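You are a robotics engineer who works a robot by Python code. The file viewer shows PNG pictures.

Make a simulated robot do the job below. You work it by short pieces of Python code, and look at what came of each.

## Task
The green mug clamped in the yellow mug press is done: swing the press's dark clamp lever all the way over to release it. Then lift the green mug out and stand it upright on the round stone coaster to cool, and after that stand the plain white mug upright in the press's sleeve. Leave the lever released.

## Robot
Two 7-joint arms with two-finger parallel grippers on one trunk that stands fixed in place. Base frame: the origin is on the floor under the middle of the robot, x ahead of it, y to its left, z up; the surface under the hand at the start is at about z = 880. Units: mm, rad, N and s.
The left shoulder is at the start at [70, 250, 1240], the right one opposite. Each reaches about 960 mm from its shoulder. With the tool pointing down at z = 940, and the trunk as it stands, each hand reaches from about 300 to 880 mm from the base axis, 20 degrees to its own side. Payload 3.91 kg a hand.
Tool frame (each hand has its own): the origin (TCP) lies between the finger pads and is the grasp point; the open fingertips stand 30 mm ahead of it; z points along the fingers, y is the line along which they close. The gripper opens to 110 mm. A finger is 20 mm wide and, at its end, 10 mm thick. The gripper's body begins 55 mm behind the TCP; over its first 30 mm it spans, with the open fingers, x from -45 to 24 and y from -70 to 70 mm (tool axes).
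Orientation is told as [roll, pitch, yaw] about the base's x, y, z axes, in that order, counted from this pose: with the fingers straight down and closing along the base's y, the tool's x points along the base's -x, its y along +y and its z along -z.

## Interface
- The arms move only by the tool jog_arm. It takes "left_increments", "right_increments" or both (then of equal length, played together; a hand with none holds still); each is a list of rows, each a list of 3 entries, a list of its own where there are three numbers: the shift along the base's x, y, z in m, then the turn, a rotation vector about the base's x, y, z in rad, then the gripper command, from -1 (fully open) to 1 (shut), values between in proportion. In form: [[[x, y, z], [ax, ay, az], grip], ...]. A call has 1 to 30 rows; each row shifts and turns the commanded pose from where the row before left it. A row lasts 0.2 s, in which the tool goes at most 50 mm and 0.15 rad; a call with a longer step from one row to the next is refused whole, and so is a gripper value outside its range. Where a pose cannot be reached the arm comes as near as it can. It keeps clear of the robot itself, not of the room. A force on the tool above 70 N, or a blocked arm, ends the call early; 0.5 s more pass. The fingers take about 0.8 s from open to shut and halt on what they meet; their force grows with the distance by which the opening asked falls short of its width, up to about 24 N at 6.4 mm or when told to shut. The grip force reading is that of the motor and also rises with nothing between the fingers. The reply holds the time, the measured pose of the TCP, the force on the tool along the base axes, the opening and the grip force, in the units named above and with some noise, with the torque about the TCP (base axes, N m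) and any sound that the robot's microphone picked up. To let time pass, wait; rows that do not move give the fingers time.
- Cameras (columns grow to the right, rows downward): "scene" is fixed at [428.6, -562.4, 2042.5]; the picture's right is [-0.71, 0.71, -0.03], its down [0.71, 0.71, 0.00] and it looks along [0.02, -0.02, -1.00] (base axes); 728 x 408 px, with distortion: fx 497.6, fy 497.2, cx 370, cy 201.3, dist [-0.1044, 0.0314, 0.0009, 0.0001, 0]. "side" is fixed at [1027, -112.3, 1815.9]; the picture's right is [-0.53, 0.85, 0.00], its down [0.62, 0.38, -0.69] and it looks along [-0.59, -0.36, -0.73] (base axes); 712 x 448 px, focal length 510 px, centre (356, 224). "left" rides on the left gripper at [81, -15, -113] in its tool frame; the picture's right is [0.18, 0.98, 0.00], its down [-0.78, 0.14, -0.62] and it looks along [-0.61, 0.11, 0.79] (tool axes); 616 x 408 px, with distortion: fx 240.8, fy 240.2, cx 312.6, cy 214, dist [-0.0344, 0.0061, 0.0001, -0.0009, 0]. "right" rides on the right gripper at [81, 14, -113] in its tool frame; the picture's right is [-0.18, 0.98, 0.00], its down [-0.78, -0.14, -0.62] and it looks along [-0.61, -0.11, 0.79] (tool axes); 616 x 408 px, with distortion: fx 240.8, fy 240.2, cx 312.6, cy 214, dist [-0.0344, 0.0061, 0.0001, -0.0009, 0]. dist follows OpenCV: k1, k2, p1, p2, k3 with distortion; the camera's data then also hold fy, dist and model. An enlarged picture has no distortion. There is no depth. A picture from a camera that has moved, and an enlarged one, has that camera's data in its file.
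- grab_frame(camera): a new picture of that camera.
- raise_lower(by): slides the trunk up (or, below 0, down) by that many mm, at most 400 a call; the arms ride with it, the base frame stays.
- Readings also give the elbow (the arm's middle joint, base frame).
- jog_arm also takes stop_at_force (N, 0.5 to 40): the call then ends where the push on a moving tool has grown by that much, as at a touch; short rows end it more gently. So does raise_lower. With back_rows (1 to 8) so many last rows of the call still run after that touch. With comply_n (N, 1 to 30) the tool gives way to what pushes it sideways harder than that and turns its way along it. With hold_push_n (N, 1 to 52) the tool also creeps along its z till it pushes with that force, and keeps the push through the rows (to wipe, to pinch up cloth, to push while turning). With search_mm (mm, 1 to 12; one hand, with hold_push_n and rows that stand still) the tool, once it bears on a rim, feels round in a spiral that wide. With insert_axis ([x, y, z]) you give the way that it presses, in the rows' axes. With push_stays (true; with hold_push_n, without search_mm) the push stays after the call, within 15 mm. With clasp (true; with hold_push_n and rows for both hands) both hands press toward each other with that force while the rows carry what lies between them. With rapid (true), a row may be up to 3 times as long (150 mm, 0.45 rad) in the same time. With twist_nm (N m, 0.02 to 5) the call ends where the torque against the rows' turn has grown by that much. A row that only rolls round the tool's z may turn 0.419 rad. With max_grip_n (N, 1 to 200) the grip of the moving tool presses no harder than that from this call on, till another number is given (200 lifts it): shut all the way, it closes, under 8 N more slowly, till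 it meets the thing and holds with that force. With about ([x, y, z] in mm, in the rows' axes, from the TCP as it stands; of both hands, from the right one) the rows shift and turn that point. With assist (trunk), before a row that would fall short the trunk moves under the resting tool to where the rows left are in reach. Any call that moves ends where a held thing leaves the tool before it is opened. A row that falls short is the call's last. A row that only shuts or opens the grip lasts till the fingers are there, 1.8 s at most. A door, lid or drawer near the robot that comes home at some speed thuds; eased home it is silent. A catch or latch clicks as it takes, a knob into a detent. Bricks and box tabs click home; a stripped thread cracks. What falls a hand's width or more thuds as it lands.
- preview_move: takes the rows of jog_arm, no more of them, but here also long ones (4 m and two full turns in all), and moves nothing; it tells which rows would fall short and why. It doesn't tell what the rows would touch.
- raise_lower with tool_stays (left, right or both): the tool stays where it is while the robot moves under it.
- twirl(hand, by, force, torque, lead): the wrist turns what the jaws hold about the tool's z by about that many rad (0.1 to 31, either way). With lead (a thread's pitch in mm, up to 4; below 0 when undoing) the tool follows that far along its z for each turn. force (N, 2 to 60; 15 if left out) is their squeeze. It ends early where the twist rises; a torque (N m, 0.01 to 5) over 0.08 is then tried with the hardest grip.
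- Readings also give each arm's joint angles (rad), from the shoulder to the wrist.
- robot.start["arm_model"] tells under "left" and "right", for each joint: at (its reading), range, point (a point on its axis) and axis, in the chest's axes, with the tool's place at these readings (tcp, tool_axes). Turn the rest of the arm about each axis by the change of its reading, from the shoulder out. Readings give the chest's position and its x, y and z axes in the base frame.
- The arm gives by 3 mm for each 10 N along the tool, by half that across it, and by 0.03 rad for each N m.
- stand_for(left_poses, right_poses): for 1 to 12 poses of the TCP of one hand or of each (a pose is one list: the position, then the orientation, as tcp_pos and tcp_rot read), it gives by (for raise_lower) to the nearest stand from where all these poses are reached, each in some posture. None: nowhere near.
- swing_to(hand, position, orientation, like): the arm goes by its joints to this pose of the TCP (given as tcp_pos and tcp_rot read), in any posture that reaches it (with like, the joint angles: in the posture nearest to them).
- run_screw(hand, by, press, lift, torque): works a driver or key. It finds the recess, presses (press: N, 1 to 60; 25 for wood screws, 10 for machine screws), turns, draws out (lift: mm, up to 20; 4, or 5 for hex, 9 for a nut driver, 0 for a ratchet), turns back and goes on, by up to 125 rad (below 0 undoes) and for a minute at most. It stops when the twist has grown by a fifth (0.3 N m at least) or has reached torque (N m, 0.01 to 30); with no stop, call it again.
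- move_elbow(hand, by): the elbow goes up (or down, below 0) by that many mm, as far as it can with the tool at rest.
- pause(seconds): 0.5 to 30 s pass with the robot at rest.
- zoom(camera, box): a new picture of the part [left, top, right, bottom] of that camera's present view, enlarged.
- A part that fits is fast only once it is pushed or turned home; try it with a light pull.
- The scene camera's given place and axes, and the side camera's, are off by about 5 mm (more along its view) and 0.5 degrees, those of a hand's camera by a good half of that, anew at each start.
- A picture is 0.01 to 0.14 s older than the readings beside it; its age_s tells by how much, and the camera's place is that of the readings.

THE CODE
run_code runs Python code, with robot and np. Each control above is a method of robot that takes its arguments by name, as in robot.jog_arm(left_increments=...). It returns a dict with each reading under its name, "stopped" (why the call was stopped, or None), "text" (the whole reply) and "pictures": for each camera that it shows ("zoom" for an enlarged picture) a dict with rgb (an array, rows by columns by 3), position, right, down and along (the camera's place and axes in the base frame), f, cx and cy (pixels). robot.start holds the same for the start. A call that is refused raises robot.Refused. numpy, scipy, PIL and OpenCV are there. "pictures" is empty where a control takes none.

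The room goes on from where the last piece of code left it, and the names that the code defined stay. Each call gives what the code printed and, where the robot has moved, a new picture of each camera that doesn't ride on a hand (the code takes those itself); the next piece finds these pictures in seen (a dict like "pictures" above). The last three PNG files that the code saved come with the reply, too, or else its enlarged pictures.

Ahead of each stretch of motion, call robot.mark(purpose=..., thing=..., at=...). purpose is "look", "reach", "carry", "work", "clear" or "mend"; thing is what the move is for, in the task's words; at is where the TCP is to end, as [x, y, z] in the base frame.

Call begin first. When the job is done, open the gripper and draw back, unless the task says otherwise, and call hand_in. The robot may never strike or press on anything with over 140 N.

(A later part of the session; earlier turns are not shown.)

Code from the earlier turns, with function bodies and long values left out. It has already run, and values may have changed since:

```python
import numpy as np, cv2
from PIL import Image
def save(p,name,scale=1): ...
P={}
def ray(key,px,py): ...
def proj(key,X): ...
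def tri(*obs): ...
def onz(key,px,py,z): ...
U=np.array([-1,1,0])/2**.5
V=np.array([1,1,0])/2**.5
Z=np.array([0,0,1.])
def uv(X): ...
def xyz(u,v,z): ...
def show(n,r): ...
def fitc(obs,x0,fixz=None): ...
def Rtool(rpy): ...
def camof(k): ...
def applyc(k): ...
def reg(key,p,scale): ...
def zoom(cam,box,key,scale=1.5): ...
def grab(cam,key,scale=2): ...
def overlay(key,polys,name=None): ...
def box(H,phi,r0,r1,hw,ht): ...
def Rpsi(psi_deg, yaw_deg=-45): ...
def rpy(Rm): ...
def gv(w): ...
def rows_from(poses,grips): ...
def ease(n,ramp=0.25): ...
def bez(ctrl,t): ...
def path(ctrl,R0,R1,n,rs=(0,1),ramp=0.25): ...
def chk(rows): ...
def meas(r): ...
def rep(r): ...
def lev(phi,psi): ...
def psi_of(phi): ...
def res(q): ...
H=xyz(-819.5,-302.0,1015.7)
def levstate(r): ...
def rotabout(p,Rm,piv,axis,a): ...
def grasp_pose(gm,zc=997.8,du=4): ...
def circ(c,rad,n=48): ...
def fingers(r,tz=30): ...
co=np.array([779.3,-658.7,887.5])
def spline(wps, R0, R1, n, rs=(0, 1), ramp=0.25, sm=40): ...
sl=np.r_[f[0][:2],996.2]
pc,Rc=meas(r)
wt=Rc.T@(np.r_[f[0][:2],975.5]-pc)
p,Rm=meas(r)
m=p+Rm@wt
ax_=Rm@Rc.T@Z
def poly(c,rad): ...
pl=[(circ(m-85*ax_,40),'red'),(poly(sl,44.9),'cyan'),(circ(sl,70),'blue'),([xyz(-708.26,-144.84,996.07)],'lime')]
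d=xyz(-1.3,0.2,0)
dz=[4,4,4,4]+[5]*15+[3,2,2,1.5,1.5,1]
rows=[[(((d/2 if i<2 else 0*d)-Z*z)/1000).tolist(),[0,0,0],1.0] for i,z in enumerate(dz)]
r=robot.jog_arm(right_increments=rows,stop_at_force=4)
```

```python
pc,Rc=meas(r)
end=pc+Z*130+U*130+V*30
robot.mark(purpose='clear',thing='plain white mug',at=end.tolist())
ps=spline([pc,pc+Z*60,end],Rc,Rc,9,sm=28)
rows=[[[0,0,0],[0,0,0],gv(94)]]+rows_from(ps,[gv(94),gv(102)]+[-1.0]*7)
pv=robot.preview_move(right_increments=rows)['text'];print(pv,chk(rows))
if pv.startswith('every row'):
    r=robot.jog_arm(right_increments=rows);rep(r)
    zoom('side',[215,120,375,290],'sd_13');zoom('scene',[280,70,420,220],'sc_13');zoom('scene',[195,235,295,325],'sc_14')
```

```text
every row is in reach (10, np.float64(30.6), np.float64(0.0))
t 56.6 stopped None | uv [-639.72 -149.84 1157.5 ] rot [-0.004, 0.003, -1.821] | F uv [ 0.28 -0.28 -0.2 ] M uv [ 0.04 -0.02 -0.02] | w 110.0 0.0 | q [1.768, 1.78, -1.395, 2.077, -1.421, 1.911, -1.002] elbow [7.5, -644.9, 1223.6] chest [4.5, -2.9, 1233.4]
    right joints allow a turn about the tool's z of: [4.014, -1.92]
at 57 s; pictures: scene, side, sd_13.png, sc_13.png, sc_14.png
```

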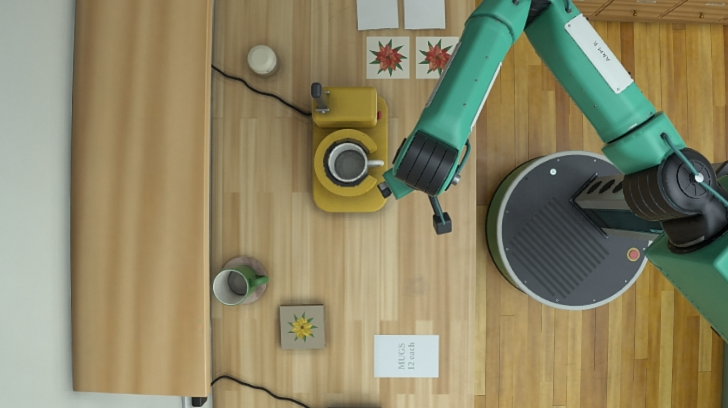

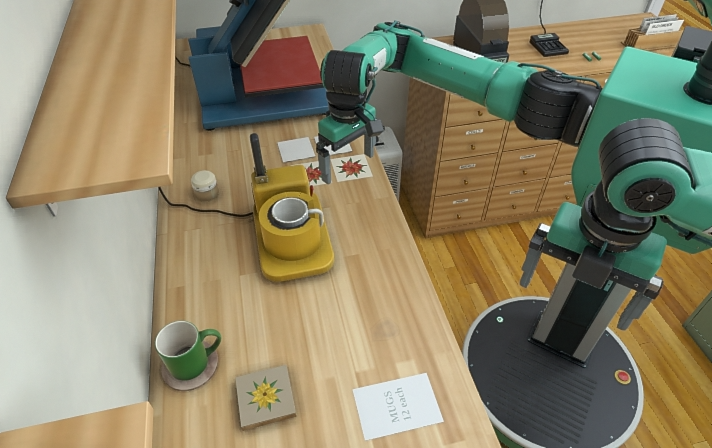

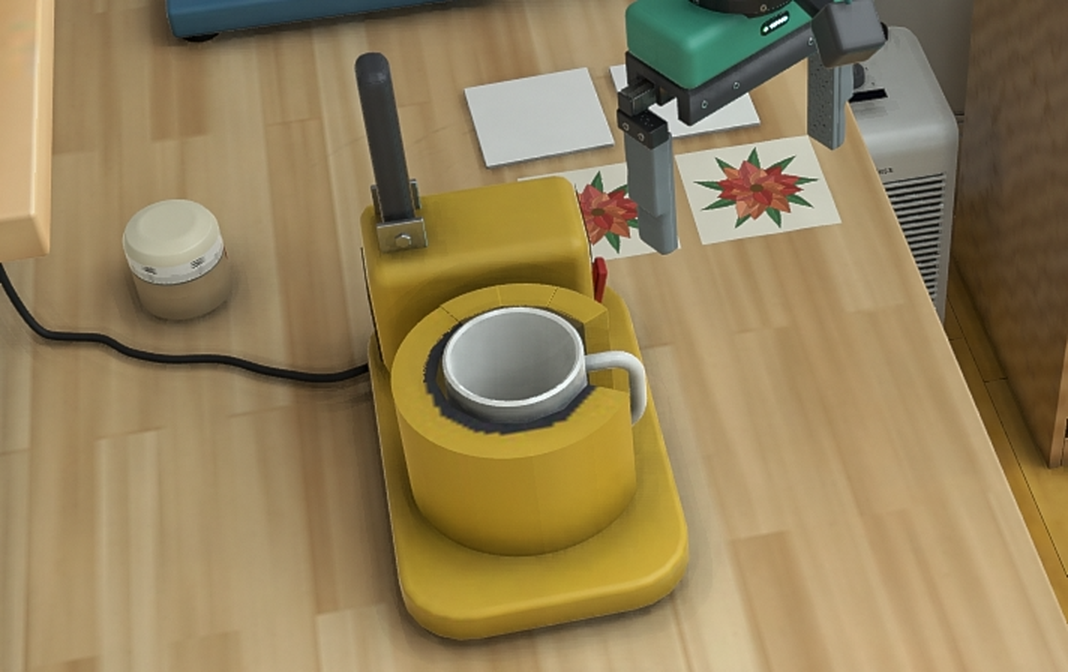

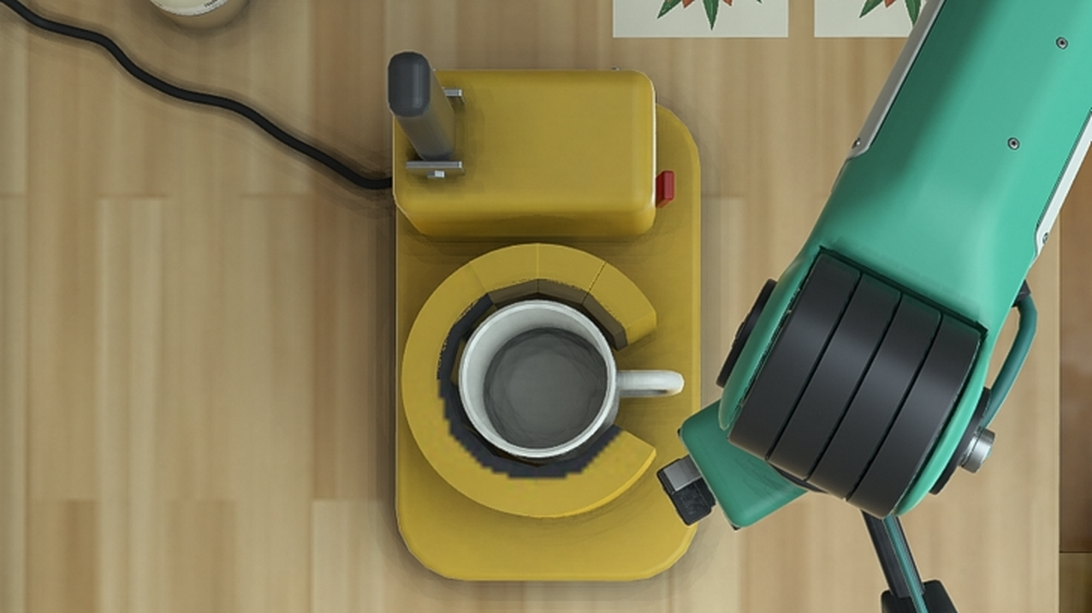

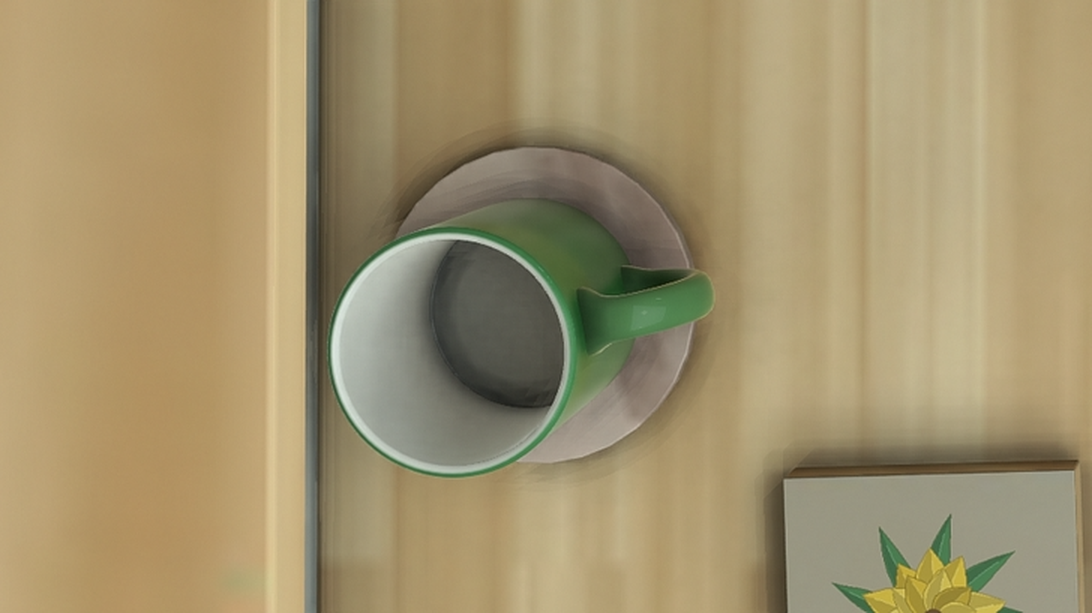

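```python
t,_=tri(('sc_13',408,78),('sd_13',372,64));g=t-H;print('lever tip',uv(t),np.degrees(np.arctan2(g[2],g@U)))
f=fitc({'sc_13':[(459,378),(538,299),(617,378),(538,458)],'sd_13':[(443,360),(518,306),(586,352),(510,406)]},[420,-670,1005,40]);print('white',uv(f[0][:3]),f[0][3],'sleeve',uv(sl))
f=fitc({'sc_14':[(328,351),(452,227),(577,351),(452,477)],'sd_8':[(298,292),(475,139),(596,235),(420,385)]},[780,-660,983,40]);print('green',uv(f[0][:3]),f[0][3],'coaster',uv(co))
print('bolt',uv(tri(('sc_13',436,175),('sd_13',403,241))[0]))
```

```text
lever tip [-819.55 -303.6  1127.81] 90.02501704429986
white [-767.88 -179.39 1006.41] 40.313112503654544 sleeve [-768.88 -179.67  996.2 ]
green [-1017.47    85.63   982.31] 39.44965255198514 coaster [-1016.82    85.28   887.5 ]
bolt [-819.6  -281.05 1014.95]
at 57 s; pictures: none, as the robot has not moved
```

```python
zoom('side',[220,105,320,195],'sd_l5')
a=P['sd_l4']['rgb'];b=P['sd_l5']['rgb']
Image.fromarray(np.hstack([a[100:448,220:400],b[100:448,220:400],((a[100:448,220:400].astype(int)+b[100:448,220:400])//2).astype('uint8')])).resize((1350,870),Image.LANCZOS).save('cmp2.png')
```

```text
at 57 s; pictures: sd_l5.png, cmp2.png
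```

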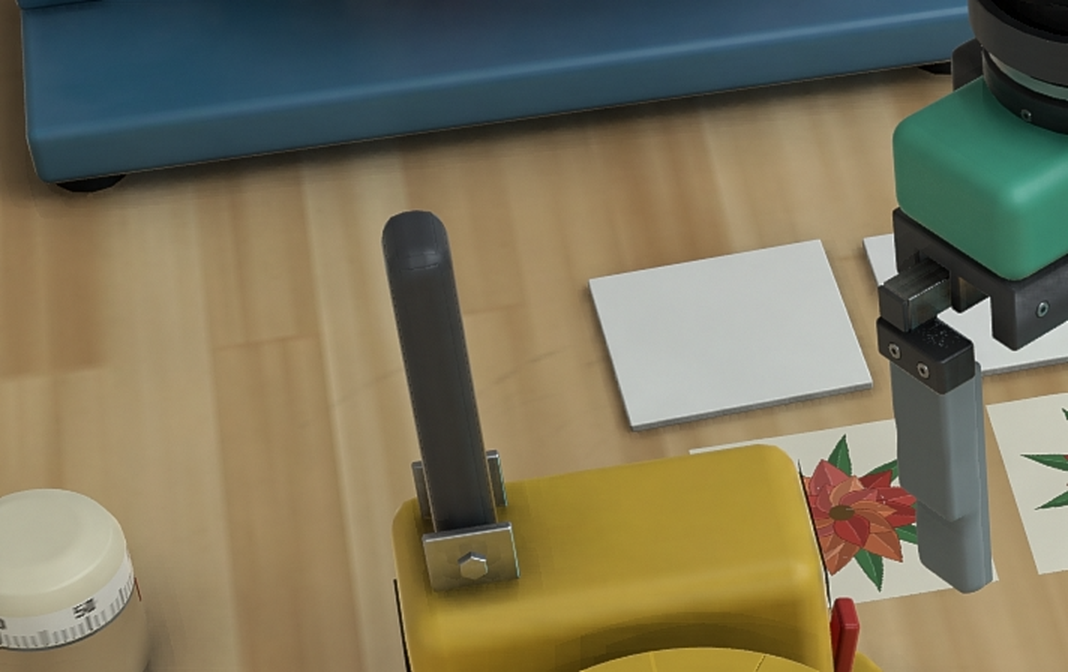

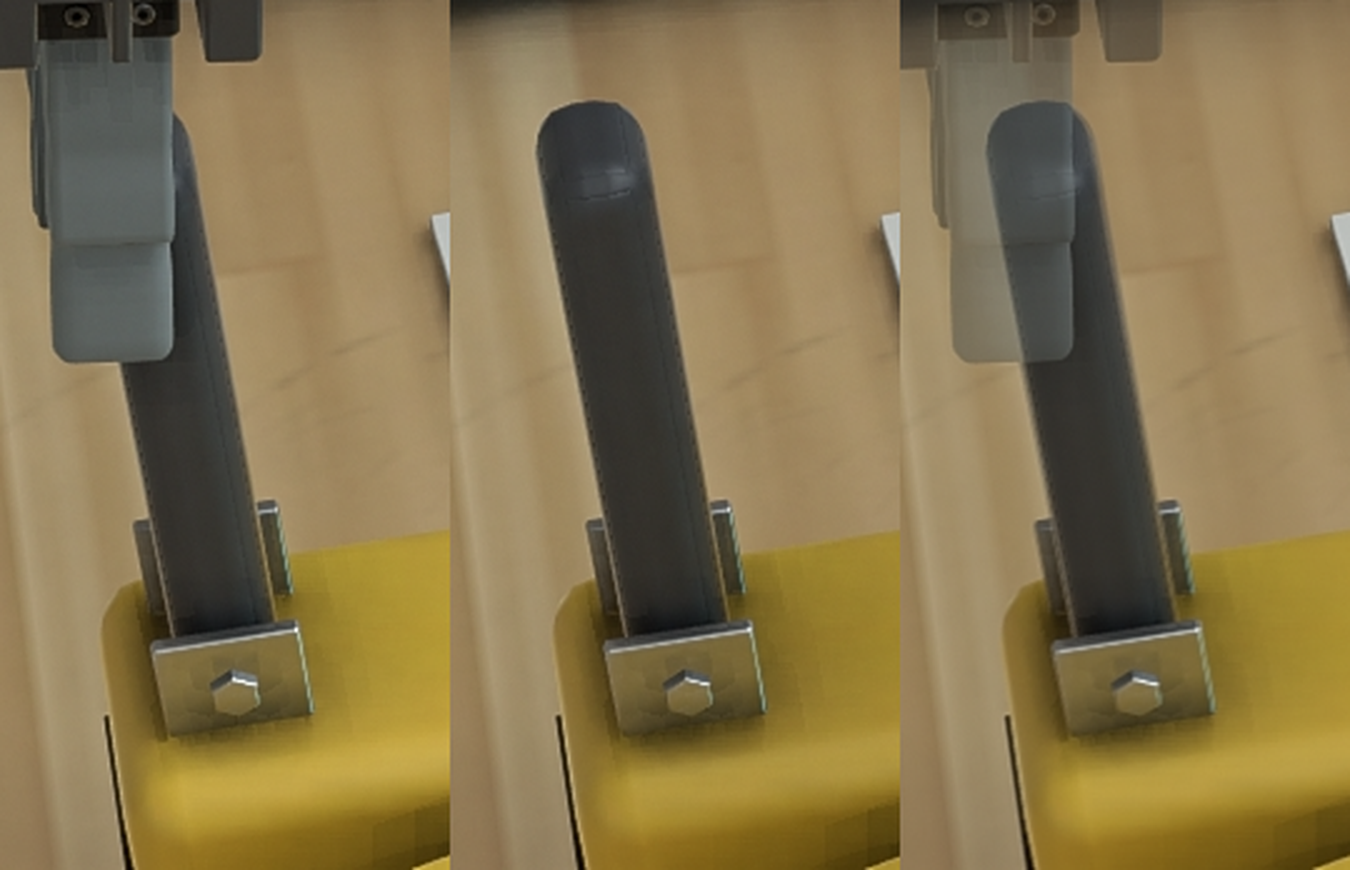

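Request:
hand_in()

```text
Handed in.
```

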